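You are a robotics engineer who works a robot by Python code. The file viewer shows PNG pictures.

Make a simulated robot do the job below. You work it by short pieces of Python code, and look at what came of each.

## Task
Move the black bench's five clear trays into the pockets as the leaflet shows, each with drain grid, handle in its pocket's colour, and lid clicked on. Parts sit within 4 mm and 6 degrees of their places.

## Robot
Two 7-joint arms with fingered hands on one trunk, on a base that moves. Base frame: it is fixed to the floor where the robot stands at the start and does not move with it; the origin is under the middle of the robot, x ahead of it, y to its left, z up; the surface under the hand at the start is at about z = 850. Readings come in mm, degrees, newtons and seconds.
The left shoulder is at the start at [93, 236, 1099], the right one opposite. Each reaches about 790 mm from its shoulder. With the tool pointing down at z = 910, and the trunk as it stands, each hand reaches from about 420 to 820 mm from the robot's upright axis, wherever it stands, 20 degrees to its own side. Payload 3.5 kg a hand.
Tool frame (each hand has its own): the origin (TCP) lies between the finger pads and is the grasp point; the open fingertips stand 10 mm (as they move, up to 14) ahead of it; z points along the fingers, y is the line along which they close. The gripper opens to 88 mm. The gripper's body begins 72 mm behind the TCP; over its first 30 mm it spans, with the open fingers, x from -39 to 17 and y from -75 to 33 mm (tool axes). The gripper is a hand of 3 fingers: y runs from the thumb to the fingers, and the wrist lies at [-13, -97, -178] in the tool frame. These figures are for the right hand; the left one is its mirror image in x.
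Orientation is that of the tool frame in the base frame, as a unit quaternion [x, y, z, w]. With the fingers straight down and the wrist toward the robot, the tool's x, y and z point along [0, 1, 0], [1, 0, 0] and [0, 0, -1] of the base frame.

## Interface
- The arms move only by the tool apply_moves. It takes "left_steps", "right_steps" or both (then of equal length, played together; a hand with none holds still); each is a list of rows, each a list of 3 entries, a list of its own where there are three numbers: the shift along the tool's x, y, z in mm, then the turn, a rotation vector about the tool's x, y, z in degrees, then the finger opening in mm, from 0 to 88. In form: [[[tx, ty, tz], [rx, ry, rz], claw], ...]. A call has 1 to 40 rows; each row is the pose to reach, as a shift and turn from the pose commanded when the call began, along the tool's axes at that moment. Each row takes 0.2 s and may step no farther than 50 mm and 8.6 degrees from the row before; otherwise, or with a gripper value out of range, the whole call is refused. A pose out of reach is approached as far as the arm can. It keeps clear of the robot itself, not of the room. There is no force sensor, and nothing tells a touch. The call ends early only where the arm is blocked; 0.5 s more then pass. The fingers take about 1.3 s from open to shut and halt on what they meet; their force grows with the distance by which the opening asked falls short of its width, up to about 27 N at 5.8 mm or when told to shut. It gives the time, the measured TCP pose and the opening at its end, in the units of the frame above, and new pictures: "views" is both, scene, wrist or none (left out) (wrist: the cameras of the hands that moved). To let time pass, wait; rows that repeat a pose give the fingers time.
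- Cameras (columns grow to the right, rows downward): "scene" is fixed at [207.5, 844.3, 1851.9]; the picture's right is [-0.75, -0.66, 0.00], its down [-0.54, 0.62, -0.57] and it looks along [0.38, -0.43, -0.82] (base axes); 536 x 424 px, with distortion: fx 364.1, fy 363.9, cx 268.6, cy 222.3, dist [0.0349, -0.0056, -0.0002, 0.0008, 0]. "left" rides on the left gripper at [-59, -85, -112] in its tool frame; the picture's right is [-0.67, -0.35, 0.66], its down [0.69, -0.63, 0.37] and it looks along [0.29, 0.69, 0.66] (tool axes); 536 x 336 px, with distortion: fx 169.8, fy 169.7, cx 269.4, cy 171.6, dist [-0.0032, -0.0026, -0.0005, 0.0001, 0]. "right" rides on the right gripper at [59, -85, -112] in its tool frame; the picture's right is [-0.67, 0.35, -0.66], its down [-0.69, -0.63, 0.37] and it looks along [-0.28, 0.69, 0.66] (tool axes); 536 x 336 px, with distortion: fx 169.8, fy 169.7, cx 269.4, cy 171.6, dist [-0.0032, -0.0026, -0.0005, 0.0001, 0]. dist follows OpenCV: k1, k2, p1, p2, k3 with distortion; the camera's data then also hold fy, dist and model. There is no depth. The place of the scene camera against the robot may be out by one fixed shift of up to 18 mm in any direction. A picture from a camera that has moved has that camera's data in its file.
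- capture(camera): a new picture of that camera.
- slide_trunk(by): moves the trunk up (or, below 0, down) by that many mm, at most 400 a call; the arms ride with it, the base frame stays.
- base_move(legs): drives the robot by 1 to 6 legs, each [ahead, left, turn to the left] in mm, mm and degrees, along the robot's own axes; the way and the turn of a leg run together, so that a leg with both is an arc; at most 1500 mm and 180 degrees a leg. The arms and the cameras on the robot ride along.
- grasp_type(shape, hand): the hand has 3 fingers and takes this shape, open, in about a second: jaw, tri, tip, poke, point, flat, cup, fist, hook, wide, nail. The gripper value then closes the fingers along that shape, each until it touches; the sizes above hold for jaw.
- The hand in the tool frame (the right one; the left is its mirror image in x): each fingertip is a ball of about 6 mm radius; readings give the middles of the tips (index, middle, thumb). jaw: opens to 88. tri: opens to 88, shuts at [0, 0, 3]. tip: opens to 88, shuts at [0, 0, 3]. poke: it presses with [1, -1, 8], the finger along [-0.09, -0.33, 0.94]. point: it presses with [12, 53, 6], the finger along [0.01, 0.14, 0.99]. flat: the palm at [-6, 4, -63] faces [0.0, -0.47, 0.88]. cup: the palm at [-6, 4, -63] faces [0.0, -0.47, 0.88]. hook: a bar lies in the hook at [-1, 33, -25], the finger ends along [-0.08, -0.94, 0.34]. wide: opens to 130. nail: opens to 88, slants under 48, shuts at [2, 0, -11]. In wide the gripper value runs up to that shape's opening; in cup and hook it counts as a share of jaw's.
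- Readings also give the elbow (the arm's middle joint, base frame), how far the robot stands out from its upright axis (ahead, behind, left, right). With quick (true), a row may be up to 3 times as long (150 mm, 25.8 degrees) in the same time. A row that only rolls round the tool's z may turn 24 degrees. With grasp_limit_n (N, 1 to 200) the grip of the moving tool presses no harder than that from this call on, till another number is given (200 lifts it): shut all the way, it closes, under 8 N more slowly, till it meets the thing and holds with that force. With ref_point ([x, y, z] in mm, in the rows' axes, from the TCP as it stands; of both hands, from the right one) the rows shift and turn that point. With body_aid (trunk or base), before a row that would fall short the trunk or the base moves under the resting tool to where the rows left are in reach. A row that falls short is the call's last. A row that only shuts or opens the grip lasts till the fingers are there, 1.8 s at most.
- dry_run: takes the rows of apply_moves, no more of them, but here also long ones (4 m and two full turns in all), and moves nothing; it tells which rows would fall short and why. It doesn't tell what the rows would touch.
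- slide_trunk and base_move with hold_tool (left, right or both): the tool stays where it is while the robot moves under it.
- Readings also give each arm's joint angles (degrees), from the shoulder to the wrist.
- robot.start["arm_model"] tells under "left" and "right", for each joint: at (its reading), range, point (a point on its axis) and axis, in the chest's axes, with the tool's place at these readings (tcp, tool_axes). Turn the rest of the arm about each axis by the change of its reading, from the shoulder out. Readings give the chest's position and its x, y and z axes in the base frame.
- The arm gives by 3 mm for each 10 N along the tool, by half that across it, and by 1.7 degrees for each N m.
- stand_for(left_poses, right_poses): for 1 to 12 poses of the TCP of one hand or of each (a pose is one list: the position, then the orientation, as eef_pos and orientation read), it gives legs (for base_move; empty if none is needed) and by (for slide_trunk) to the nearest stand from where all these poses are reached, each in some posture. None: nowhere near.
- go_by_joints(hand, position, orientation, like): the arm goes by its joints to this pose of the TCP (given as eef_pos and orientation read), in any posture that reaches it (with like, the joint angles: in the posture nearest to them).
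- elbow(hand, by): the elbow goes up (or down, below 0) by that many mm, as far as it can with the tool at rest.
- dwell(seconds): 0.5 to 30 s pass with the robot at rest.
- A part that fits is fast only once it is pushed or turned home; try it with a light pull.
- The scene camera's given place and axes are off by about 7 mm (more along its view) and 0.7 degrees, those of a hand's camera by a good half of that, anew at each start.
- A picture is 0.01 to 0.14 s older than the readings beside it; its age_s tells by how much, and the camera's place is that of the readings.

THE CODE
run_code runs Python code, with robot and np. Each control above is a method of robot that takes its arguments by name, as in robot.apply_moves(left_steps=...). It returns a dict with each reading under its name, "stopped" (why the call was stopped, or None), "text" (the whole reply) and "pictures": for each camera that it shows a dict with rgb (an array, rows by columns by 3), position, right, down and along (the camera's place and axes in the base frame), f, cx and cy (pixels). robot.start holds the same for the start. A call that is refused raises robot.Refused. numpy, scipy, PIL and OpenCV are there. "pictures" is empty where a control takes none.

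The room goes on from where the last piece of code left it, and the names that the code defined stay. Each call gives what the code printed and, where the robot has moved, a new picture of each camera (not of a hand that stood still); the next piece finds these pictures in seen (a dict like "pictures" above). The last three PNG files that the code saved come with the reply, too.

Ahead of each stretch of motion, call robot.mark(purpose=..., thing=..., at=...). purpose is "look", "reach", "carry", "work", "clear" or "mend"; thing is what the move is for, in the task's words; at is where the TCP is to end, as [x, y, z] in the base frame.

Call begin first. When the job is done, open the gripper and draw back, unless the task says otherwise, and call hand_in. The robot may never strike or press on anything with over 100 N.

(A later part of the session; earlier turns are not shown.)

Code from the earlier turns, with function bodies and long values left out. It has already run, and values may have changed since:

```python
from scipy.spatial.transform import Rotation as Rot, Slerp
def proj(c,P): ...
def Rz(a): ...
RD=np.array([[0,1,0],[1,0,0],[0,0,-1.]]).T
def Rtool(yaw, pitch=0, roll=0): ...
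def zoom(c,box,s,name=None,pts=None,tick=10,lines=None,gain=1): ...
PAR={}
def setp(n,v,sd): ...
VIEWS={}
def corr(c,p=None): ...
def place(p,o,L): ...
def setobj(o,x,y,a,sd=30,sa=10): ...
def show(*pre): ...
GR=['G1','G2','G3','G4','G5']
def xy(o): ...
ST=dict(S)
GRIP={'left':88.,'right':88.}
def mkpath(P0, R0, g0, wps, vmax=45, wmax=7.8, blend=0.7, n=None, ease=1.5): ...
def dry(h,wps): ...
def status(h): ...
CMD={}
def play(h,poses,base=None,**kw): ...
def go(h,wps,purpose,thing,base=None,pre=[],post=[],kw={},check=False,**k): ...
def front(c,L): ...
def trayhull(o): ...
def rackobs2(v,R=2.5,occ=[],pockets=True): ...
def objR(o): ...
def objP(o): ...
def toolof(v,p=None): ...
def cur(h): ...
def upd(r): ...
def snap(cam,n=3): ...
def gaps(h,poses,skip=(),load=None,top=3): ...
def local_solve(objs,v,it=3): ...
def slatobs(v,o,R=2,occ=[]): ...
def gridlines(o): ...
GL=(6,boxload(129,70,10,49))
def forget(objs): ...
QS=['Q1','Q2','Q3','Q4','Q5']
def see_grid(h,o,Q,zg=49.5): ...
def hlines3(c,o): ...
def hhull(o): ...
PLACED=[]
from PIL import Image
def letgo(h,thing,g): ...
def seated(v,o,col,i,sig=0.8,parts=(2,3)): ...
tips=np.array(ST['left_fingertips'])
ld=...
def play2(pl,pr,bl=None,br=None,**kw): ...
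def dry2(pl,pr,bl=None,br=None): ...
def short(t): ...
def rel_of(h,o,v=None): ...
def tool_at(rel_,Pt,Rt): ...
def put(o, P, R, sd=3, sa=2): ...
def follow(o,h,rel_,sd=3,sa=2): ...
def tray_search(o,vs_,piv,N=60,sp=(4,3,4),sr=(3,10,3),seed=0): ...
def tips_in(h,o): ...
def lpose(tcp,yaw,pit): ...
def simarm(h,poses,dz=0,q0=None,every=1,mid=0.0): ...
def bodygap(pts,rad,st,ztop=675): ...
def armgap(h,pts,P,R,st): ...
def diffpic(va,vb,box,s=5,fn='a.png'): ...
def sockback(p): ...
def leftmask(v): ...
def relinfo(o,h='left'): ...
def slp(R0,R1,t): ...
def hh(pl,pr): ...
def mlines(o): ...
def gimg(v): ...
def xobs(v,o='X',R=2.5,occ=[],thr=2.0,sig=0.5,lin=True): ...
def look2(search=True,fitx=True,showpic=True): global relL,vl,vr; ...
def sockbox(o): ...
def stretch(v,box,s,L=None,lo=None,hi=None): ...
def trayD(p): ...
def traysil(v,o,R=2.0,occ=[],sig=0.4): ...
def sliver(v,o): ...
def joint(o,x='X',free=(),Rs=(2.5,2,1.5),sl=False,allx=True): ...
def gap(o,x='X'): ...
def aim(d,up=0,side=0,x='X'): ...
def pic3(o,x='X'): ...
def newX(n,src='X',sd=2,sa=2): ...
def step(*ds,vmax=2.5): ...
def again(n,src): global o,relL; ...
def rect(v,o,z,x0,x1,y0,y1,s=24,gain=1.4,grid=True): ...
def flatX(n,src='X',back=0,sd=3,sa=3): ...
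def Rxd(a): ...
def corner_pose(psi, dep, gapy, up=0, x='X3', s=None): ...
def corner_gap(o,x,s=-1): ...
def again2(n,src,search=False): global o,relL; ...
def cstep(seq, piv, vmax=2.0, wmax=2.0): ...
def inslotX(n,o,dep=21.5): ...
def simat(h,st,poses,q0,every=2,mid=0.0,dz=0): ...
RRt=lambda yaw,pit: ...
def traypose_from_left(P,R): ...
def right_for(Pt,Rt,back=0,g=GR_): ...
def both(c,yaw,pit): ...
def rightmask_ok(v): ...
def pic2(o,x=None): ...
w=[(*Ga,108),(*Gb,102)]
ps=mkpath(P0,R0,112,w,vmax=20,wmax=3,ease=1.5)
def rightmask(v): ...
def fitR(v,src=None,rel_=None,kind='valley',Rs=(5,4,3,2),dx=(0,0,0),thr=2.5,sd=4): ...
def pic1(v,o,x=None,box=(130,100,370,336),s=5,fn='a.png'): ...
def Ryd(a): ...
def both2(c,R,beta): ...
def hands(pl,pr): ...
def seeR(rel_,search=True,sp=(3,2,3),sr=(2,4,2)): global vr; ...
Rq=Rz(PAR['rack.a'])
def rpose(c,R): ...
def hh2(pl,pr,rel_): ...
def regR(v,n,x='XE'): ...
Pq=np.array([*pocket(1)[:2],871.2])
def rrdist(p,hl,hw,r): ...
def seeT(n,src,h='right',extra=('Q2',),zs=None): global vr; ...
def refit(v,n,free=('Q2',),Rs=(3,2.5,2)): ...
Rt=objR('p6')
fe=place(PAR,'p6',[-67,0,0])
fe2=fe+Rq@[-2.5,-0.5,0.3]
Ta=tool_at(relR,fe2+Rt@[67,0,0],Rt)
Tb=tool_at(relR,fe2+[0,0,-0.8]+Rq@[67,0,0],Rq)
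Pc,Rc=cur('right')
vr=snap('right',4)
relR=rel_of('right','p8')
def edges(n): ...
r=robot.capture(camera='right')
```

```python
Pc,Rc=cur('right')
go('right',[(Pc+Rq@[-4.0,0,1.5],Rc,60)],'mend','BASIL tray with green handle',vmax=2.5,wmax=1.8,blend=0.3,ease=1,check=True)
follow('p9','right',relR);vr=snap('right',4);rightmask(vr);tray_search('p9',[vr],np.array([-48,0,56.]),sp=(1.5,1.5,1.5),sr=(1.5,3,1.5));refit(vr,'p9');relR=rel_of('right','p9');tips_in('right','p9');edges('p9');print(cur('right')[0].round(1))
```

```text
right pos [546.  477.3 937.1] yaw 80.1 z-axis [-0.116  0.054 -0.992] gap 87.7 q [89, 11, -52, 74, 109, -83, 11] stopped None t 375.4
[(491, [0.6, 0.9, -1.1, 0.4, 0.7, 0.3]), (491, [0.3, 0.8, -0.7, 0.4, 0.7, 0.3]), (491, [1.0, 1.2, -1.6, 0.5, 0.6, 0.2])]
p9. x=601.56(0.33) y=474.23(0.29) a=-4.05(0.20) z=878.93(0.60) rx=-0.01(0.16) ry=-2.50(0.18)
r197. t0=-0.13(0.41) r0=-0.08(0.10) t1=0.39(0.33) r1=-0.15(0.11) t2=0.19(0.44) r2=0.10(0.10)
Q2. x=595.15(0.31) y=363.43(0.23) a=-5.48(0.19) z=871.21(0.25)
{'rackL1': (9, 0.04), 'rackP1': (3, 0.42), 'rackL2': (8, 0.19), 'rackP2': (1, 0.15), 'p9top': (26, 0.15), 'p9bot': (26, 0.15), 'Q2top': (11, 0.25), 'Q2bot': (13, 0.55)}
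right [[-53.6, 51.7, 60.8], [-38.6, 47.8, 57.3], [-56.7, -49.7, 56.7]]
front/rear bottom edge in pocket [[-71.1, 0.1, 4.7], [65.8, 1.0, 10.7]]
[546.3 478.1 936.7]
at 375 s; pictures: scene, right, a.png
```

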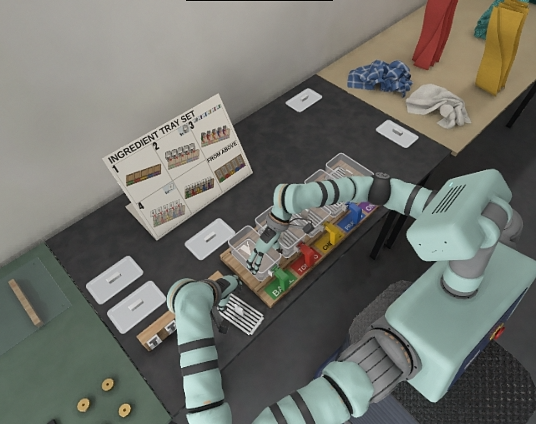

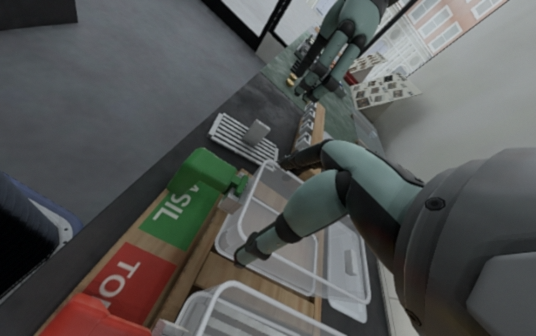

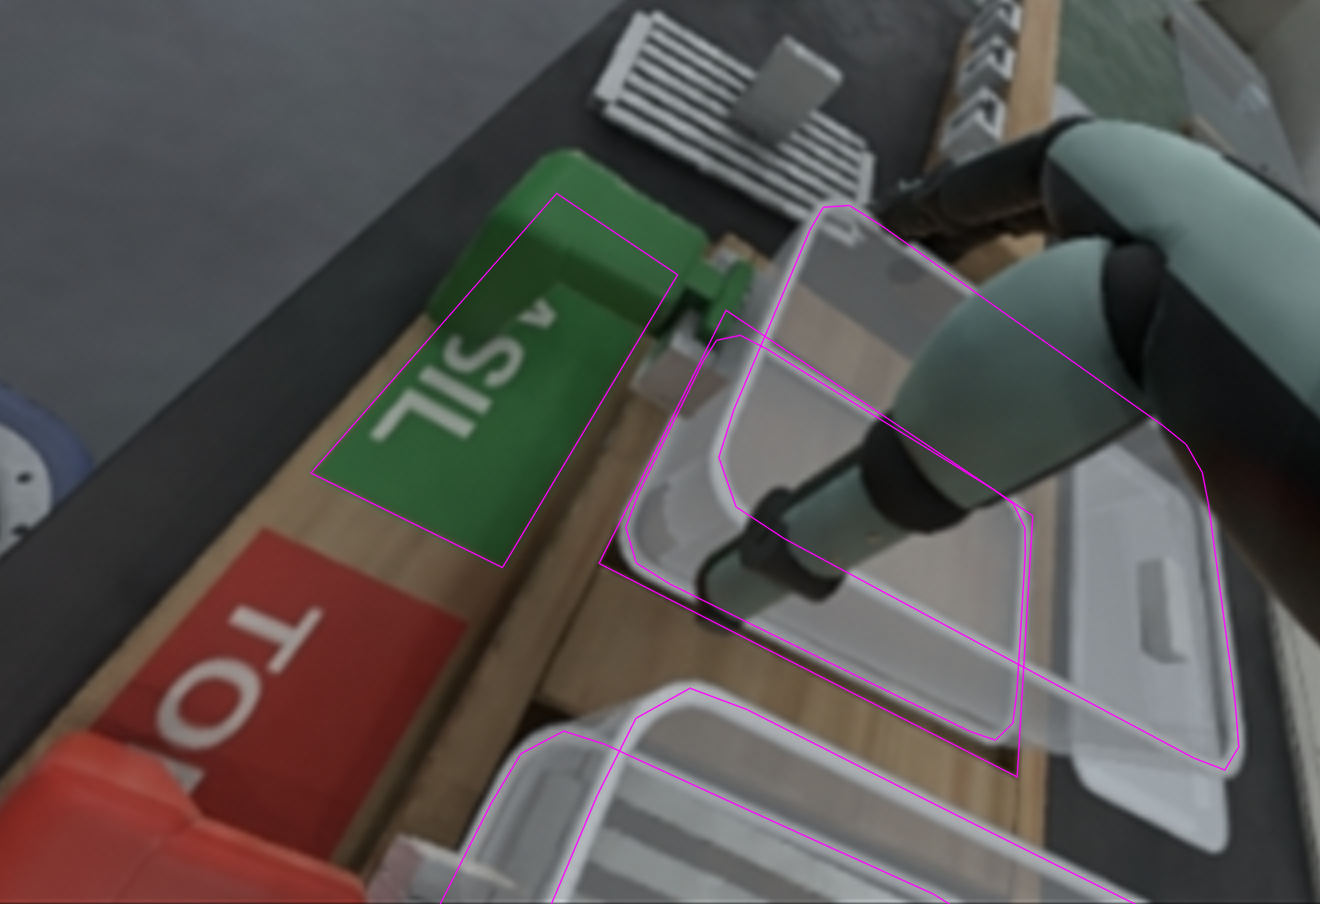

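```python
Tb=tool_at(relR,Pq+Rq@[-1.6,0,0.8],Rq@Ryd(0.3))
go('right',[(*Tb,60)],'mend','BASIL tray with green handle',vmax=3,wmax=1.5,blend=0.3,ease=1,check=True)
follow('p10','right',relR);vr=snap('right',4);rightmask(vr);tray_search('p10',[vr],np.array([-48,0,56.]),sp=(1.5,1.5,1.5),sr=(1.5,3,1.5));refit(vr,'p10');relR=rel_of('right','p10');tips_in('right','p10');edges('p10');print(cur('right')[0].round(1),CMD['right'][0].round(1))
```

```text
right pos [549.2 478.3 932.3] yaw 80.0 z-axis [-0.163  0.056 -0.985] gap 87.6 q [90, 10, -52, 70, 111, -84, 10] stopped None t 376.2
[(471, [-0.2, -1.5, 0.9, 0.1, -0.0, 0.3]), (471, [-0.3, -1.5, 1.1, 0.1, 0.0, 0.2]), (471, [-0.1, -1.6, 0.9, 0.1, 0.0, 0.3])]
p10. x=602.36(0.31) y=474.28(0.31) a=-4.28(0.20) z=871.75(0.62) rx=-0.16(0.16) ry=0.03(0.18)
r198. t0=-0.08(0.40) r0=-0.15(0.10) t1=0.18(0.33) r1=-0.18(0.11) t2=0.62(0.44) r2=0.05(0.10)
Q2. x=594.97(0.28) y=363.56(0.25) a=-5.53(0.19) z=871.21(0.25)
{'rackL1': (9, 0.15), 'rackP1': (1, 0.19), 'rackL2': (8, 0.08), 'rackP2': (1, 0.01), 'p10top': (23, 0.34), 'p10bot': (27, 0.26), 'Q2top': (11, 0.23), 'Q2bot': (12, 0.44)}
right [[-53.6, 51.5, 61.4], [-38.7, 47.6, 57.9], [-56.4, -50.0, 57.4]]
front/rear bottom edge in pocket [[-70.3, 0.5, 0.6], [66.6, 0.8, 0.5]]
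[549.8 478.1 932.6] [550.2 477.6 932.4]
at 376 s; pictures: scene, right, a.png
```

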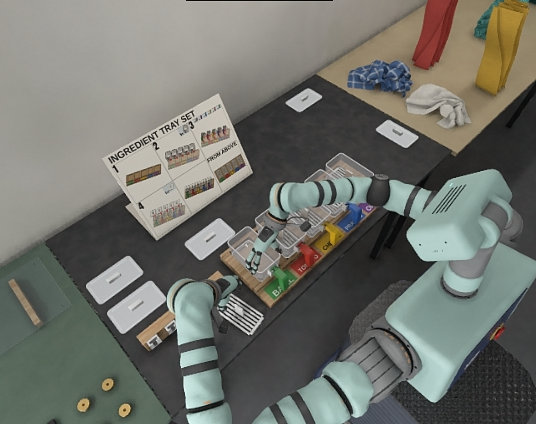

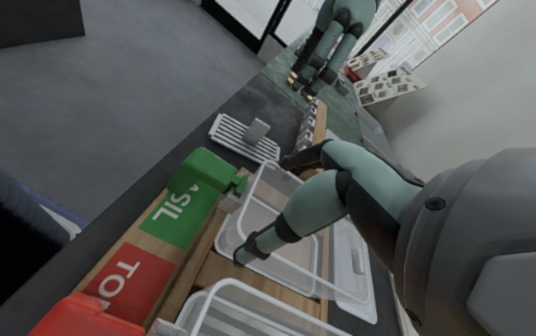

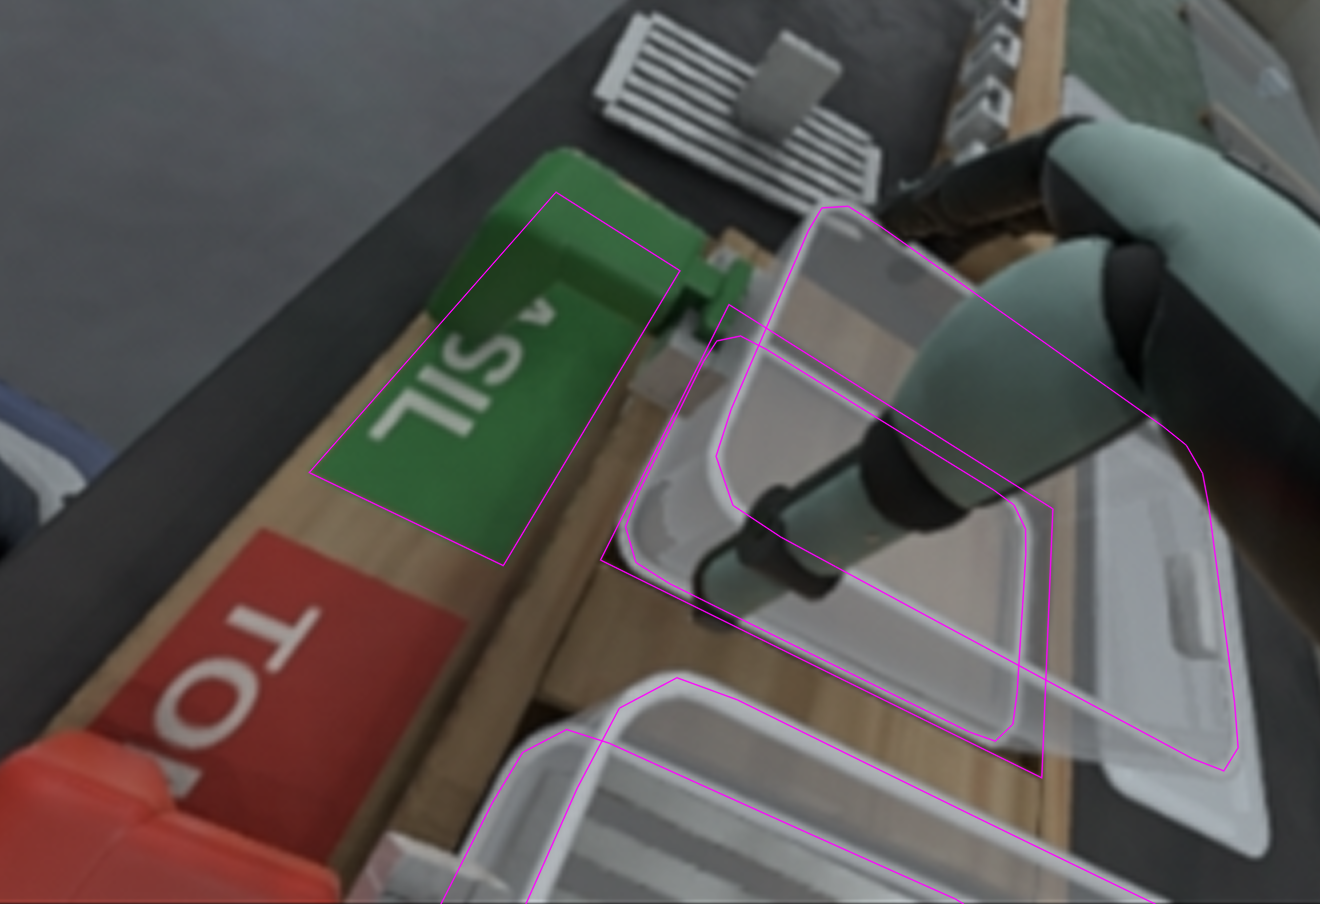

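```python
letgo('right','BASIL tray with green handle',101)
put('p11',objP('p10'),objR('p10'));vr=snap('right',4);rightmask(vr);refit(vr,'p11');tips_in('right','p11');edges('p11')
```

```text
right pos [549.6 477.9 931.8] yaw 80.1 z-axis [-0.163  0.054 -0.985] gap 102.7 q [90, 10, -52, 70, 111, -84, 10] stopped None t 378.0
[[5.0, 55.6, -2.4], [-9.9, 56.4, 0.5], [2.1, -56.4, -1.8]]
p11. x=601.95(0.34) y=473.13(0.32) a=-3.87(0.21) z=873.72(0.64) rx=-0.06(0.16) ry=0.10(0.19)
r199. t0=0.28(0.40) r0=-0.09(0.10) t1=0.37(0.33) r1=-0.16(0.11) t2=0.55(0.44) r2=0.05(0.10)
Q2. x=594.89(0.28) y=363.60(0.25) a=-5.36(0.19) z=871.19(0.25)
{'rackL1': (9, 0.16), 'rackP1': (1, 0.15), 'rackL2': (8, 0.12), 'p11top': (25, 0.69), 'p11bot': (25, 0.48), 'Q2top': (11, 0.31), 'Q2bot': (12, 0.44), 'rackP2': (1, 0.23)}
right [[-50.5, 56.7, 63.1], [-36.3, 56.2, 57.8], [-59.7, -54.9, 58.4]]
front/rear bottom edge in pocket [[-70.7, -1.2, 2.6], [66.3, 0.1, 2.4]]
at 378 s; pictures: scene, right, a.png
```

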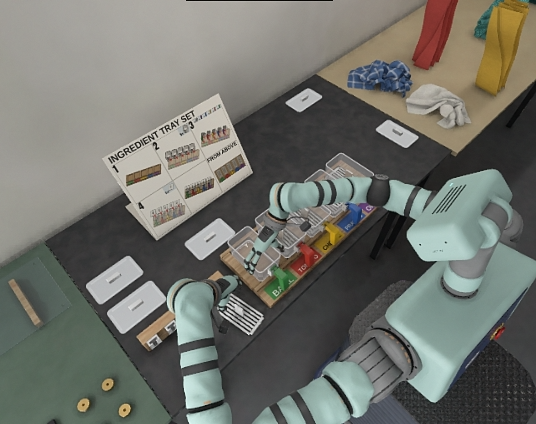

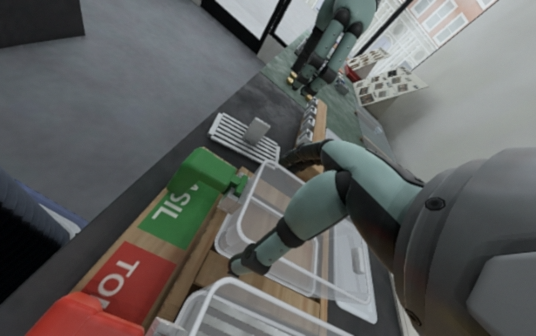

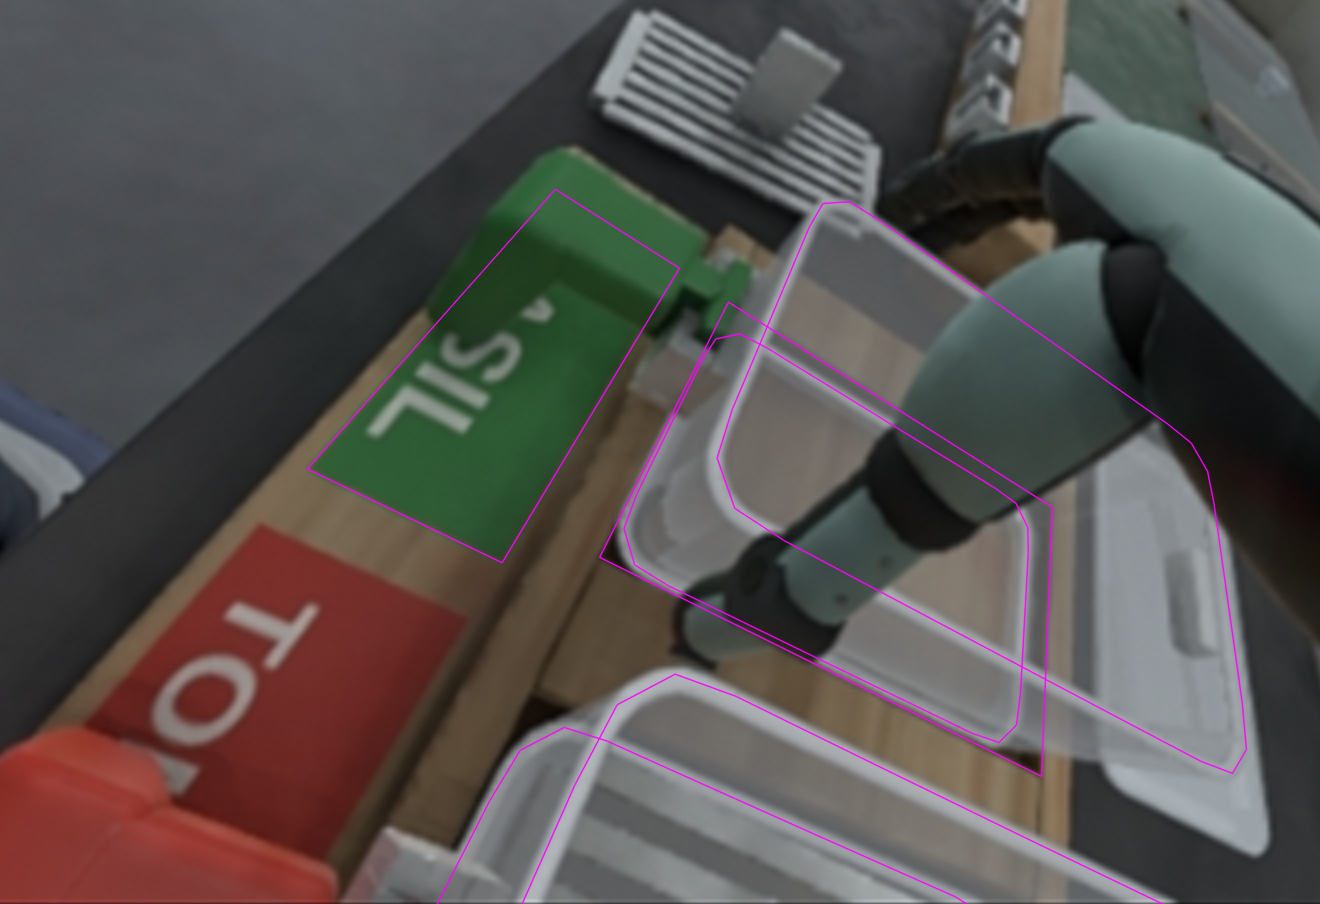

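```python
Pc,Rc=CMD['right']
go('right',[(Pc+[0,0,22],Rc,101),(Pc+[4,0,70],slp(Rc,Rtool(84),0.6),101)],'clear','BASIL tray with green handle',base=CMD['right'],vmax=20,blend=0.3,ease=2)
put('p12',objP('p10'),objR('p10'));vr=snap('right',4);refit(vr,'p12');edges('p12')
```

```text
right pos [ 554.1  477.8 1001.6] yaw 82.5 z-axis [-0.073  0.019 -0.997] gap 102.3 q [98, 11, -49, 70, 115, -89, 12] stopped None t 379.4
p12. x=603.23(0.37) y=473.86(0.35) a=-4.23(0.22) z=871.75(0.69) rx=-0.14(0.19) ry=0.03(0.23)
r200. t0=-0.21(0.49) r0=0.01(0.10) t1=0.47(0.42) r1=-0.05(0.10) t2=0.10(0.47) r2=0.07(0.11)
Q2. x=595.68(0.29) y=363.25(0.29) a=-5.54(0.19) z=871.16(0.25)
{'rackL1': (9, 0.1), 'rackL2': (9, 0.15), 'p12top': (29, 0.15), 'p12bot': (23, 0.08), 'Q2top': (15, 0.24), 'Q2bot': (16, 0.25)}
front/rear bottom edge in pocket [[-69.5, 0.1, 0.6], [67.5, 0.5, 0.5]]
at 379 s; pictures: scene, right, a.png
```

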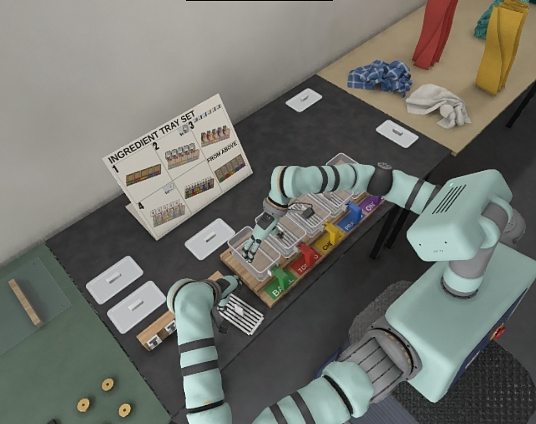

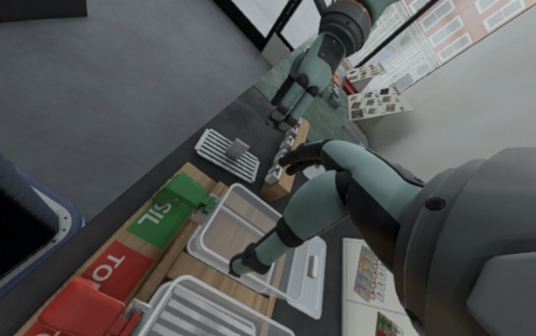

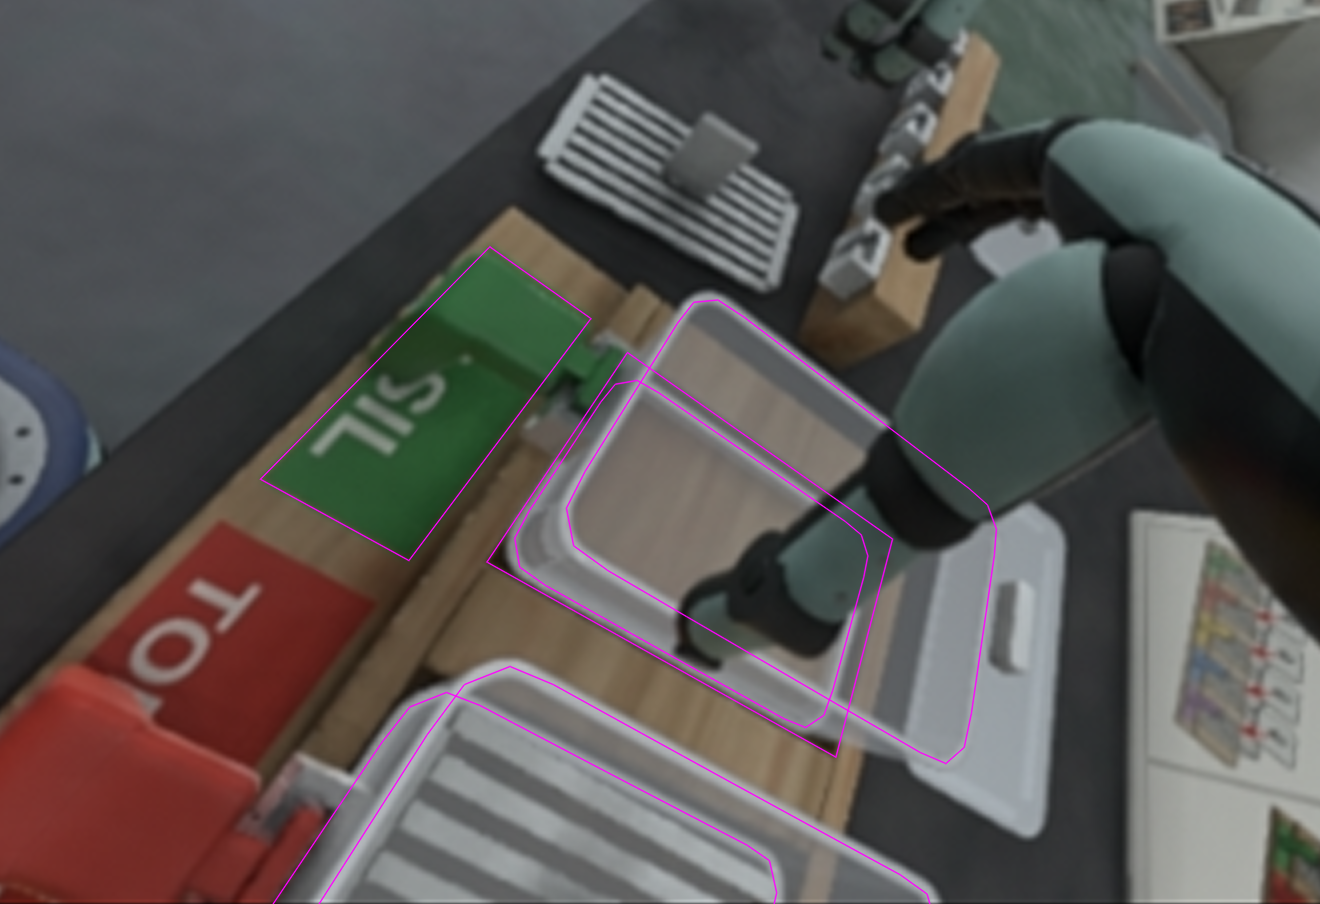

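```python
forget(['Q1']);setobj('Q1',*xy('p12'),PAR['p12.a'],2,2);setp('Q1.z',871.15,0.25)
robot.mark(purpose='reach',thing='drain grid',at=[523,626,900])
r=upd(robot.grasp_type(shape='jaw',hand='left'));GRIP['left']=88;status('left')
vl=snap('left',4);forget(['F0']);setobj('F0',*xy('F0'),PAR['F0.a'],3,3)
for R_ in (3,2.5,2):
    rackobs2(vl,2.5,[trayhull(t) for t in QS]+sum([hhull(h_) for h_ in PLACED+['XE']],[]),pockets=False);slatobs(vl,'F0',R_);local_solve(['F0'],vl)
show('F0.',vl+'.');c=corr(vl);zoom(c,(200,40,440,280),4.5,'a.png',lines=front(c,gridlines('F0')),tick=0)
```

```text
left pos [527.2 641.1 985.9] yaw -78.7 z-axis [ 0.001  0.006 -1.   ] gap 82.0 q [18, 90, 10, 111, 147, -92, -16] stopped None t 380.3
F0. x=523.43(0.45) y=624.20(0.41) a=6.47(0.23)
l201. t0=0.08(0.52) r0=0.09(0.10) t1=0.35(0.51) r1=-0.04(0.10) t2=0.50(0.52) r2=-0.01(0.13)
at 380 s; pictures: scene, left, a.png
```

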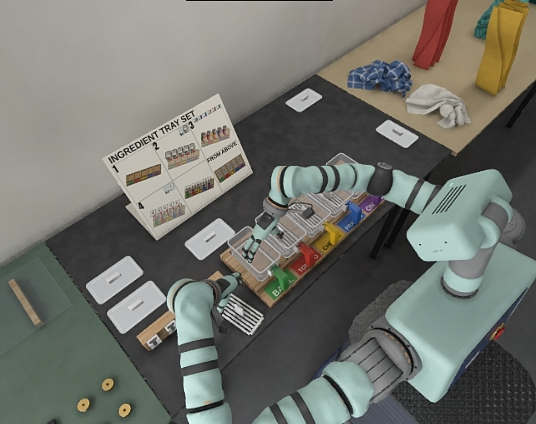

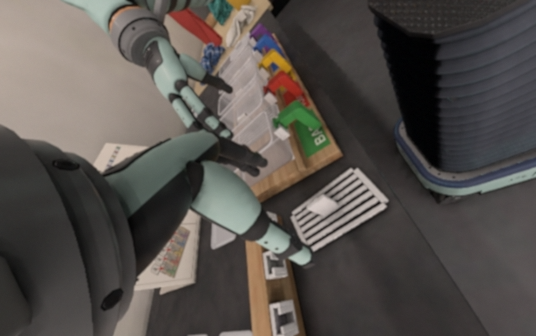

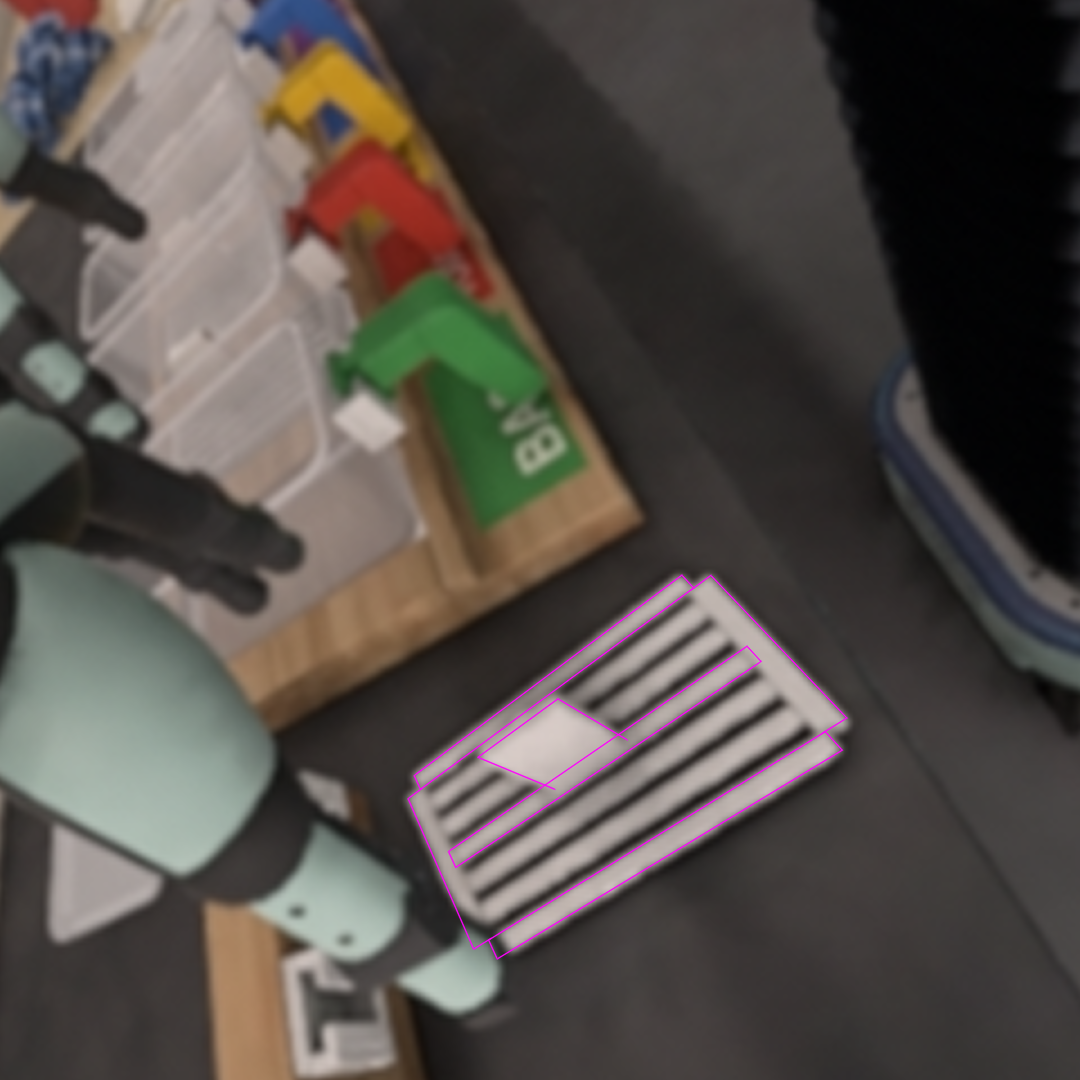

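```python
for k in [k for k in PAR if k.startswith('J1.')]: PAR.pop(k)
seated(vl,'J1','green',1);seated(vr,'J1','green',1);print([round(PAR[f'J{i}.z'],1) for i in range(1,6)])
c=corr(vl);u=proj(c,place(PAR,'J1',[-20,0,-15])).astype(int);zoom(c,(u[0]-45,u[1]-45,u[0]+45,u[1]+45),10,'b.png',lines=hlines3(c,'J1')+sockbox('Q1')+hlines3(c,'J2'),tick=0)
```

```text
J1. x=521.78(0.49) y=479.88(0.54) a=-2.98(1.43) z=936.19(0.78) rx=0.01(1.36) ry=-2.74(0.84)
tongue foot rel. slot mouth [  0.93   0.03 -22.3 ] yaw 1.2
J1. x=521.70(0.38) y=481.52(0.39) a=-5.39(0.89) z=938.12(0.44) rx=-2.23(0.79) ry=-3.08(0.57)
tongue foot rel. slot mouth [  0.86   0.59 -20.34] yaw -1.2
[np.float64(938.1), np.float64(937.3), np.float64(935.9), np.float64(935.5), np.float64(938.0)]
at 380 s; pictures: a.png, b.png
```

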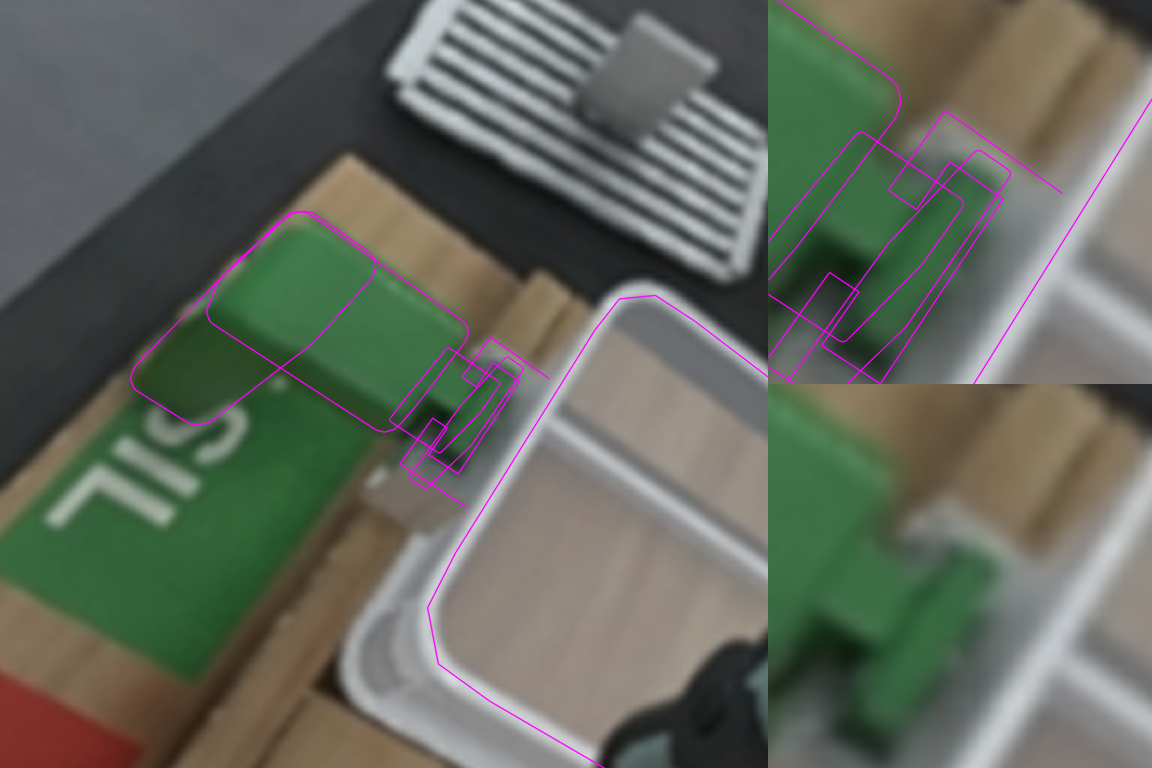

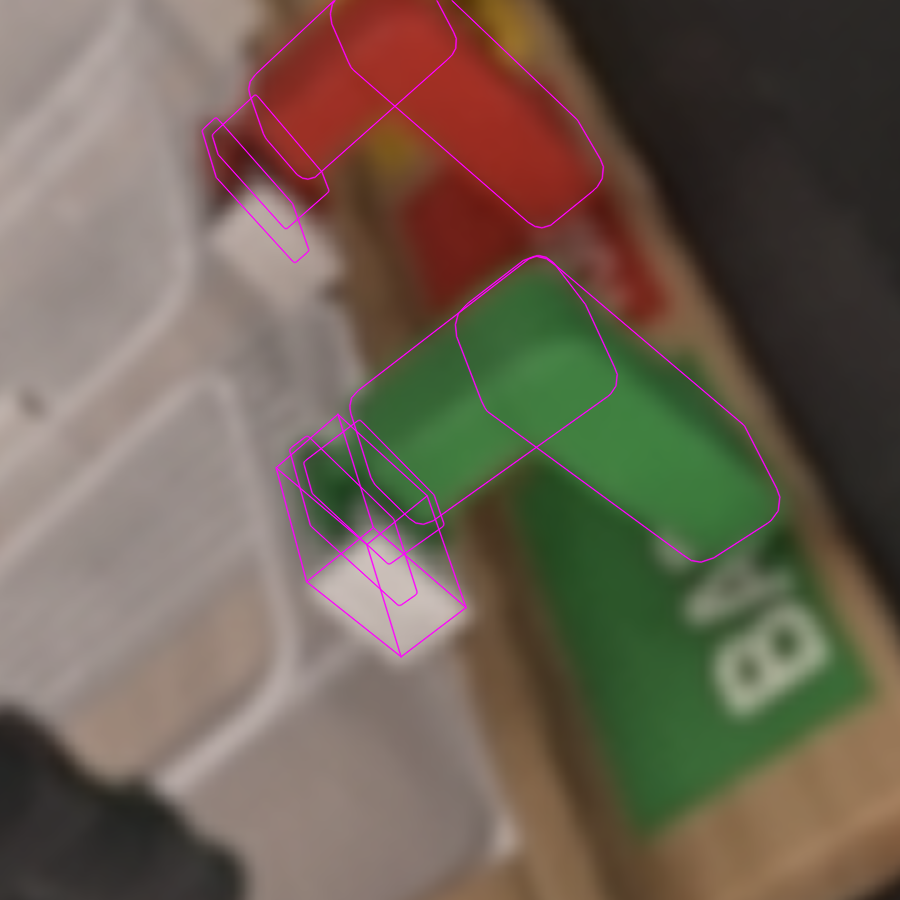

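```python
if 'J1' not in PLACED: PLACED.insert(0,'J1')
Pr,Rr=cur('right');Pl,Rl=cur('left')
pr=mkpath(Pr,Rr,101,[(np.array([545,400,1050.]),Rtool(75),90),(np.array([500,10,1060.]),Rtool(25),60)],vmax=45,ease=2,blend=1.2)
simarm('right',pr,every=2,mid=0.03)
a=PAR['F0.a']-90;Rg=Rtool(a,0);Pg=np.r_[xy('F0'),PAR['tz']+46.5]-Rg@[1,0,3]
pl=mkpath(Pl,Rl,88,[(Pg+[0,0,25],Rg,32),(Pg,Rg,26)],vmax=22,n=len(pr));print(len(pl),len(pr),short(dry2(pl,pr)),gaps('left',pl,skip=('F0f',)),gaps('right',pr));simarm('left',pl,every=4,mid=0.03)
```

```text
0 [553, 468, 1007] e0 [98, 13, -49, 72, 115, -90, 13] elbow [427, 133, 1087] wrist [563, 368, 1183]
2 [545, 402, 1045] e0 [98, 26, -49, 87, 117, -92, 24] elbow [424, 65, 1108] wrist [534, 305, 1222]
4 [535, 316, 1052] e0 [95, 43, -48, 102, 118, -90, 34] elbow [396, -18, 1119] wrist [505, 224, 1230]
6 [525, 229, 1054] e0 [91, 60, -47, 112, 119, -88, 39] elbow [345, -90, 1130] wrist [477, 144, 1232]
8 [515, 141, 1057] e0 [85, 76, -44, 117, 121, -84, 39] elbow [278, -142, 1143] wrist [451, 67, 1234]
10 [505, 54, 1059] e0 [78, 90, -40, 117, 124, -80, 35] elbow [206, -171, 1158] wrist [428, -7, 1237]
12 [500, 10, 1060] e0 [72, 97, -38, 116, 125, -78, 32] elbow [173, -176, 1167] wrist [417, -42, 1238]
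13 13 every row is in reach [('holder', (np.float64(8.0), 12, 6)), ('F0', (np.float64(33.0), 12, 0)), ('bench', (np.float64(41.0), 12, 0))] [('Q2', (np.float64(57.1), 0, 8)), ('Q1', (np.float64(57.3), 0, 4)), ('Q2s', (np.float64(69.3), 0, 8))]
0 [526, 641, 983] e0 [20, 89, 8, 111, 147, -93, -16] elbow [277, 873, 1087] wrist [520, 737, 1162]
4 [524, 632, 955] e0 [20, 85, 5, 112, 143, -92, -18] elbow [281, 871, 1068] wrist [522, 730, 1133]
8 [523, 625, 927] e0 [20, 83, 1, 113, 140, -89, -21] elbow [282, 869, 1053] wrist [524, 722, 1105]
12 [522, 624, 903] e0 [19, 81, -1, 113, 136, -87, -23] elbow [280, 868, 1042] wrist [524, 722, 1081]
at 380 s; pictures: scene
```

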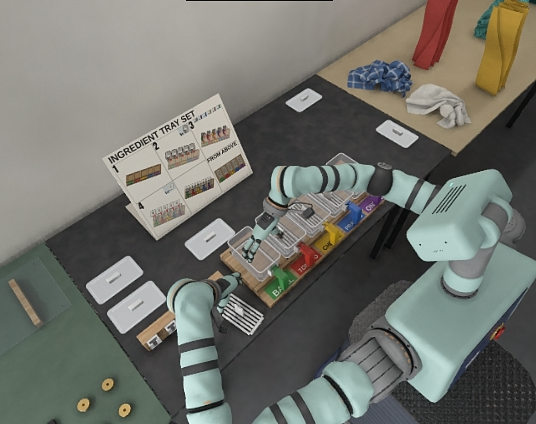

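```python
pl=mkpath(Pl,Rl,88,[(Pg+[0,0,25],Rg,32),(Pg,Rg,26)],vmax=20)
pr=mkpath(Pr,Rr,101,[(np.array([556,420,1040.]),Rtool(75),95),(np.array([570,290,1040.]),Rtool(50),70)],vmax=45,ease=2,blend=1.0,n=len(pl))
t=short(dry2(pl,pr));print(len(pl),len(pr),t);assert 'every row' in t
robot.mark(purpose='reach',thing='drain grid',at=[float(x) for x in Pg.round(1)])
play2(pl,pr,(Pl,Rl),(Pr,Rr))
vl=snap('left',3);forget(['F0'])
for R_ in (2.5,2): slatobs(vl,'F0',R_);local_solve(['F0'],vl)
show('F0.',vl+'.');tips_in('left','F0');c=corr(vl);zoom(c,(160,60,440,336),4,'a.png',lines=front(c,gridlines('F0')),tick=0)
```

```text
6 7 every row is in reach
left pos [522.3 623.4 902.4] yaw -83.6 z-axis [ 0.    -0.004 -1.   ] gap 23.9 q [17, 80, 2, 114, 136, -89, -22] stopped None t 382.3
right pos [ 572.5  291.2 1040.2] yaw 50.5 z-axis [ 0.  0. -1.] gap 67.6 q [94, 45, -50, 101, 110, -90, 44] stopped None t 382.3
F0. x=522.70(0.69) y=624.36(0.67) a=6.52(0.22)
l202. t0=-0.06(0.53) r0=0.04(0.14) t1=0.15(0.57) r1=-0.01(0.13) t2=0.48(0.50) r2=-0.03(0.14)
left [[-6.8, -16.4, 45.7], [8.6, -17.9, 45.7], [-0.9, 16.3, 47.3]]
at 382 s; pictures: scene, right, left, a.png
```

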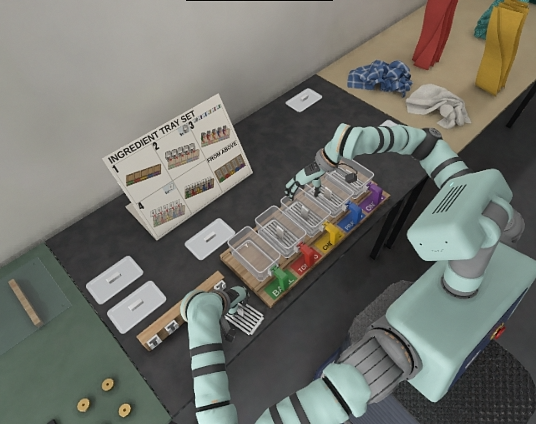

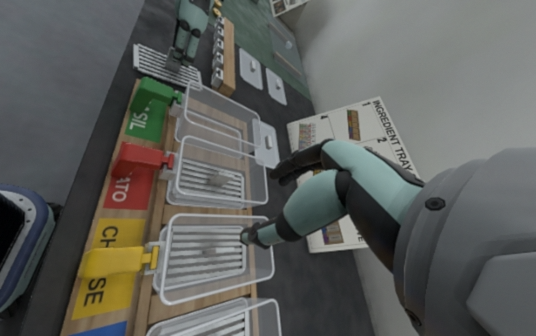

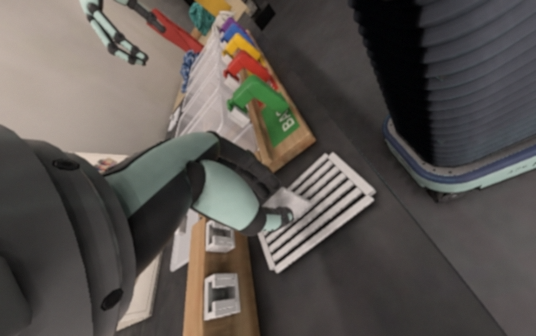

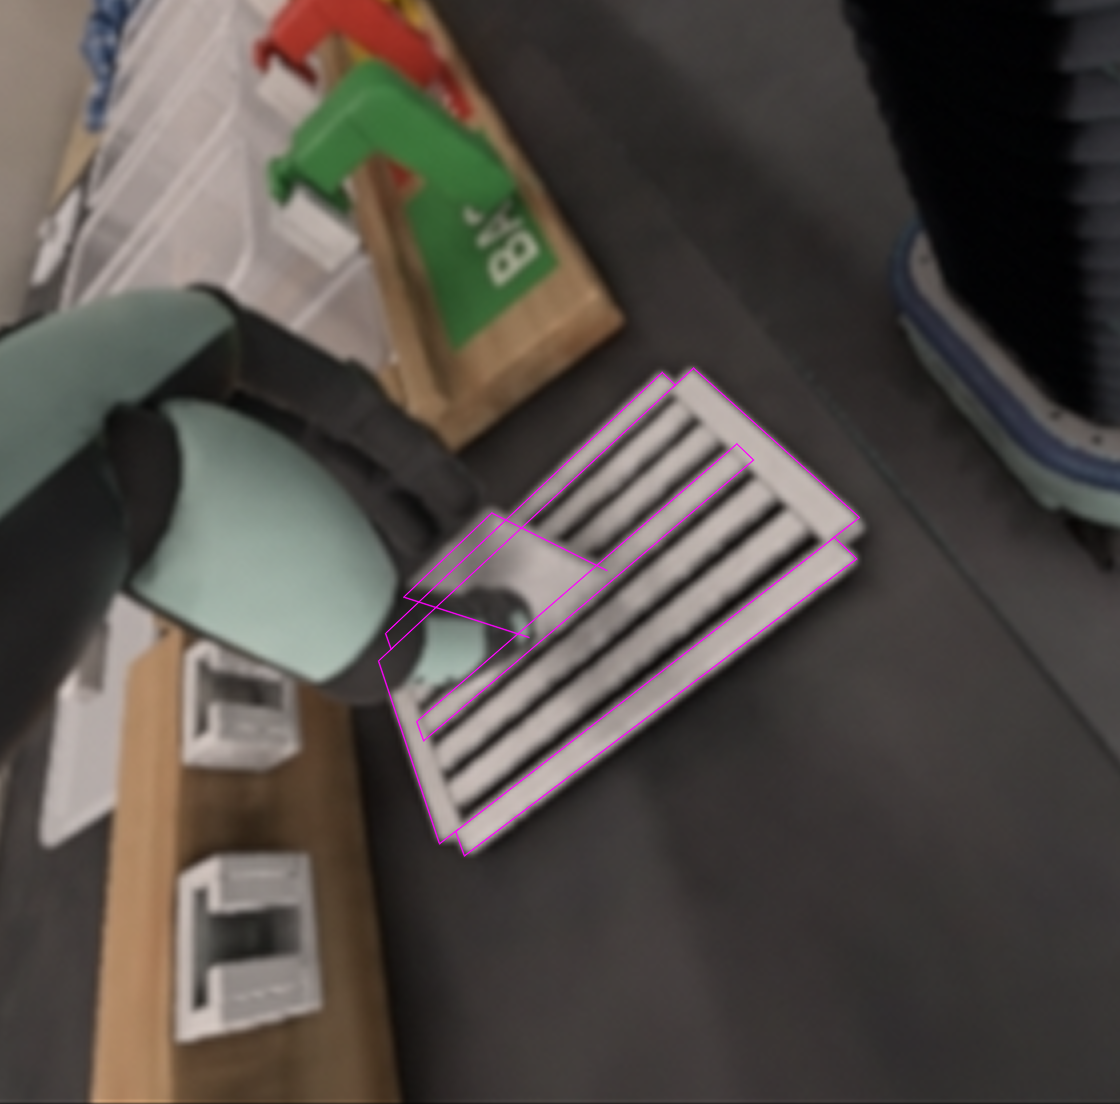

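```python
Pc,Rc=CMD['left'];robot.mark(purpose='reach',thing='drain grid',at=[float(x) for x in Pc.round(1)])
play('left',[(Pc,Rc,0)],CMD['left'],grasp_limit_n=20);tips=np.array(ST['left_fingertips']);print(tips.tolist());assert 12<tips[0,1]-tips[2,1]<24
GR.remove('F0')
Mg=RD.T@Rz(90)@Rot.from_euler('x',5.5,degrees=True).as_matrix();relG=(np.array([1,-5,48.5]),Mg)
Th=tool_at(relG,objP('Q1')+[0,0,69.3+13],Rz(PAR['Q1.a']))
w=[(Pc+[0,0,50],Rc,0),(np.r_[Pc[:2]+[10,-25],1020],slp(Rc,Th[1],0.3),0),(Th[0]+[-5,10,16],Th[1],0),(*Th,0)]
GL=np.array([[x,y,0.] for x in (-65,0,65) for y in (-35,0,35)]);ld=(6,np.c_[relG[0]+GL@Mg.T,np.full(9,2.)])
ps=mkpath(Pc,Rc,0,w,vmax=32,blend=0.9,ease=2);print(len(ps),dry('left',ps),gaps('left',ps[1:],load=ld))
go('left',w,'carry','drain grid',base=CMD['left'],vmax=32,blend=0.9,ease=2)
vl=see_grid('left','fc','Q1')
```

```text
[[-5.3, 4.9, 3.6], [8.2, 5.8, 2.6], [0.8, -6.7, 2.9]]
Traceback (most recent call last):
  File "code239", line 2, in <module>
    play('left',[(Pc,Rc,0)],CMD['left'],grasp_limit_n=20);tips=np.array(ST['left_fingertips']);print(tips.tolist());assert 12<tips[0,1]-tips[2,1]<24
                                                                                                                           ^^^^^^^^^^^^^^^^^^^^^^^^^
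AssertionError
at 384 s; pictures: scene, left
```

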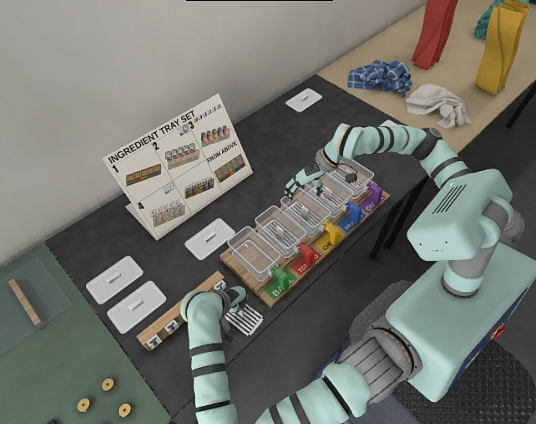

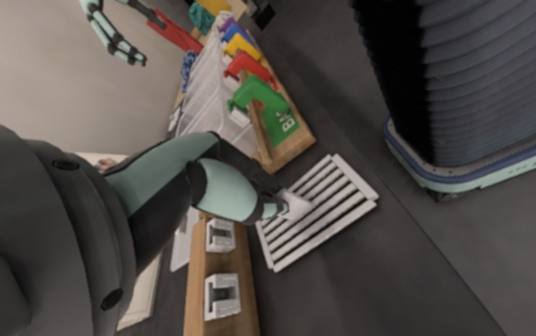

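```python
print(ST['left_finger_gap'])
vl=snap('left',4);setobj('fd',*xy('F0'),PAR['F0.a'],3,3);setp('fd.z',PAR['tz'],1.5);setp('fd.rx',0,3);setp('fd.ry',0,2)
for R_ in (3,2.5,2): slatobs(vl,'fd',R_);local_solve(['fd'],vl)
show('fd.');tips_in('left','fd');c=corr(vl)
a=zoom(c,(220,140,400,290),6,lines=front(c,gridlines('fd')),tick=0);b=zoom(c,(220,140,400,290),6,tick=0);Image.fromarray(np.vstack([np.asarray(a),np.asarray(b)]).astype(np.uint8)).save('a.png')
for v in VIEWS:
    if 'tips' in VIEWS[v] and int(v[1:])<70:
        t=VIEWS[v]['tips'];d=t[0,1]-t[2,1]
        if d<22: print(v,round(d,1),round(t[1,1]-t[2,1],1),end='; ')
```

```text
0.1
fd. x=522.17(0.68) y=624.92(0.76) a=3.84(0.34) z=853.75(0.80) rx=-0.35(0.73) ry=-0.24(0.63)
left [[-5.7, -6.9, 45.8], [7.8, -7.1, 46.7], [-0.2, 5.0, 46.5]]
r31 12.7 13.0; r32 12.7 13.0; r35 13.9 12.1; r36 12.6 12.2; r40 12.5 11.8; r41 11.8 12.3; r44 12.9 13.7; r45 14.1 13.3; l52 12.5 11.9; l53 11.7 11.7;
at 384 s; pictures: a.png
```

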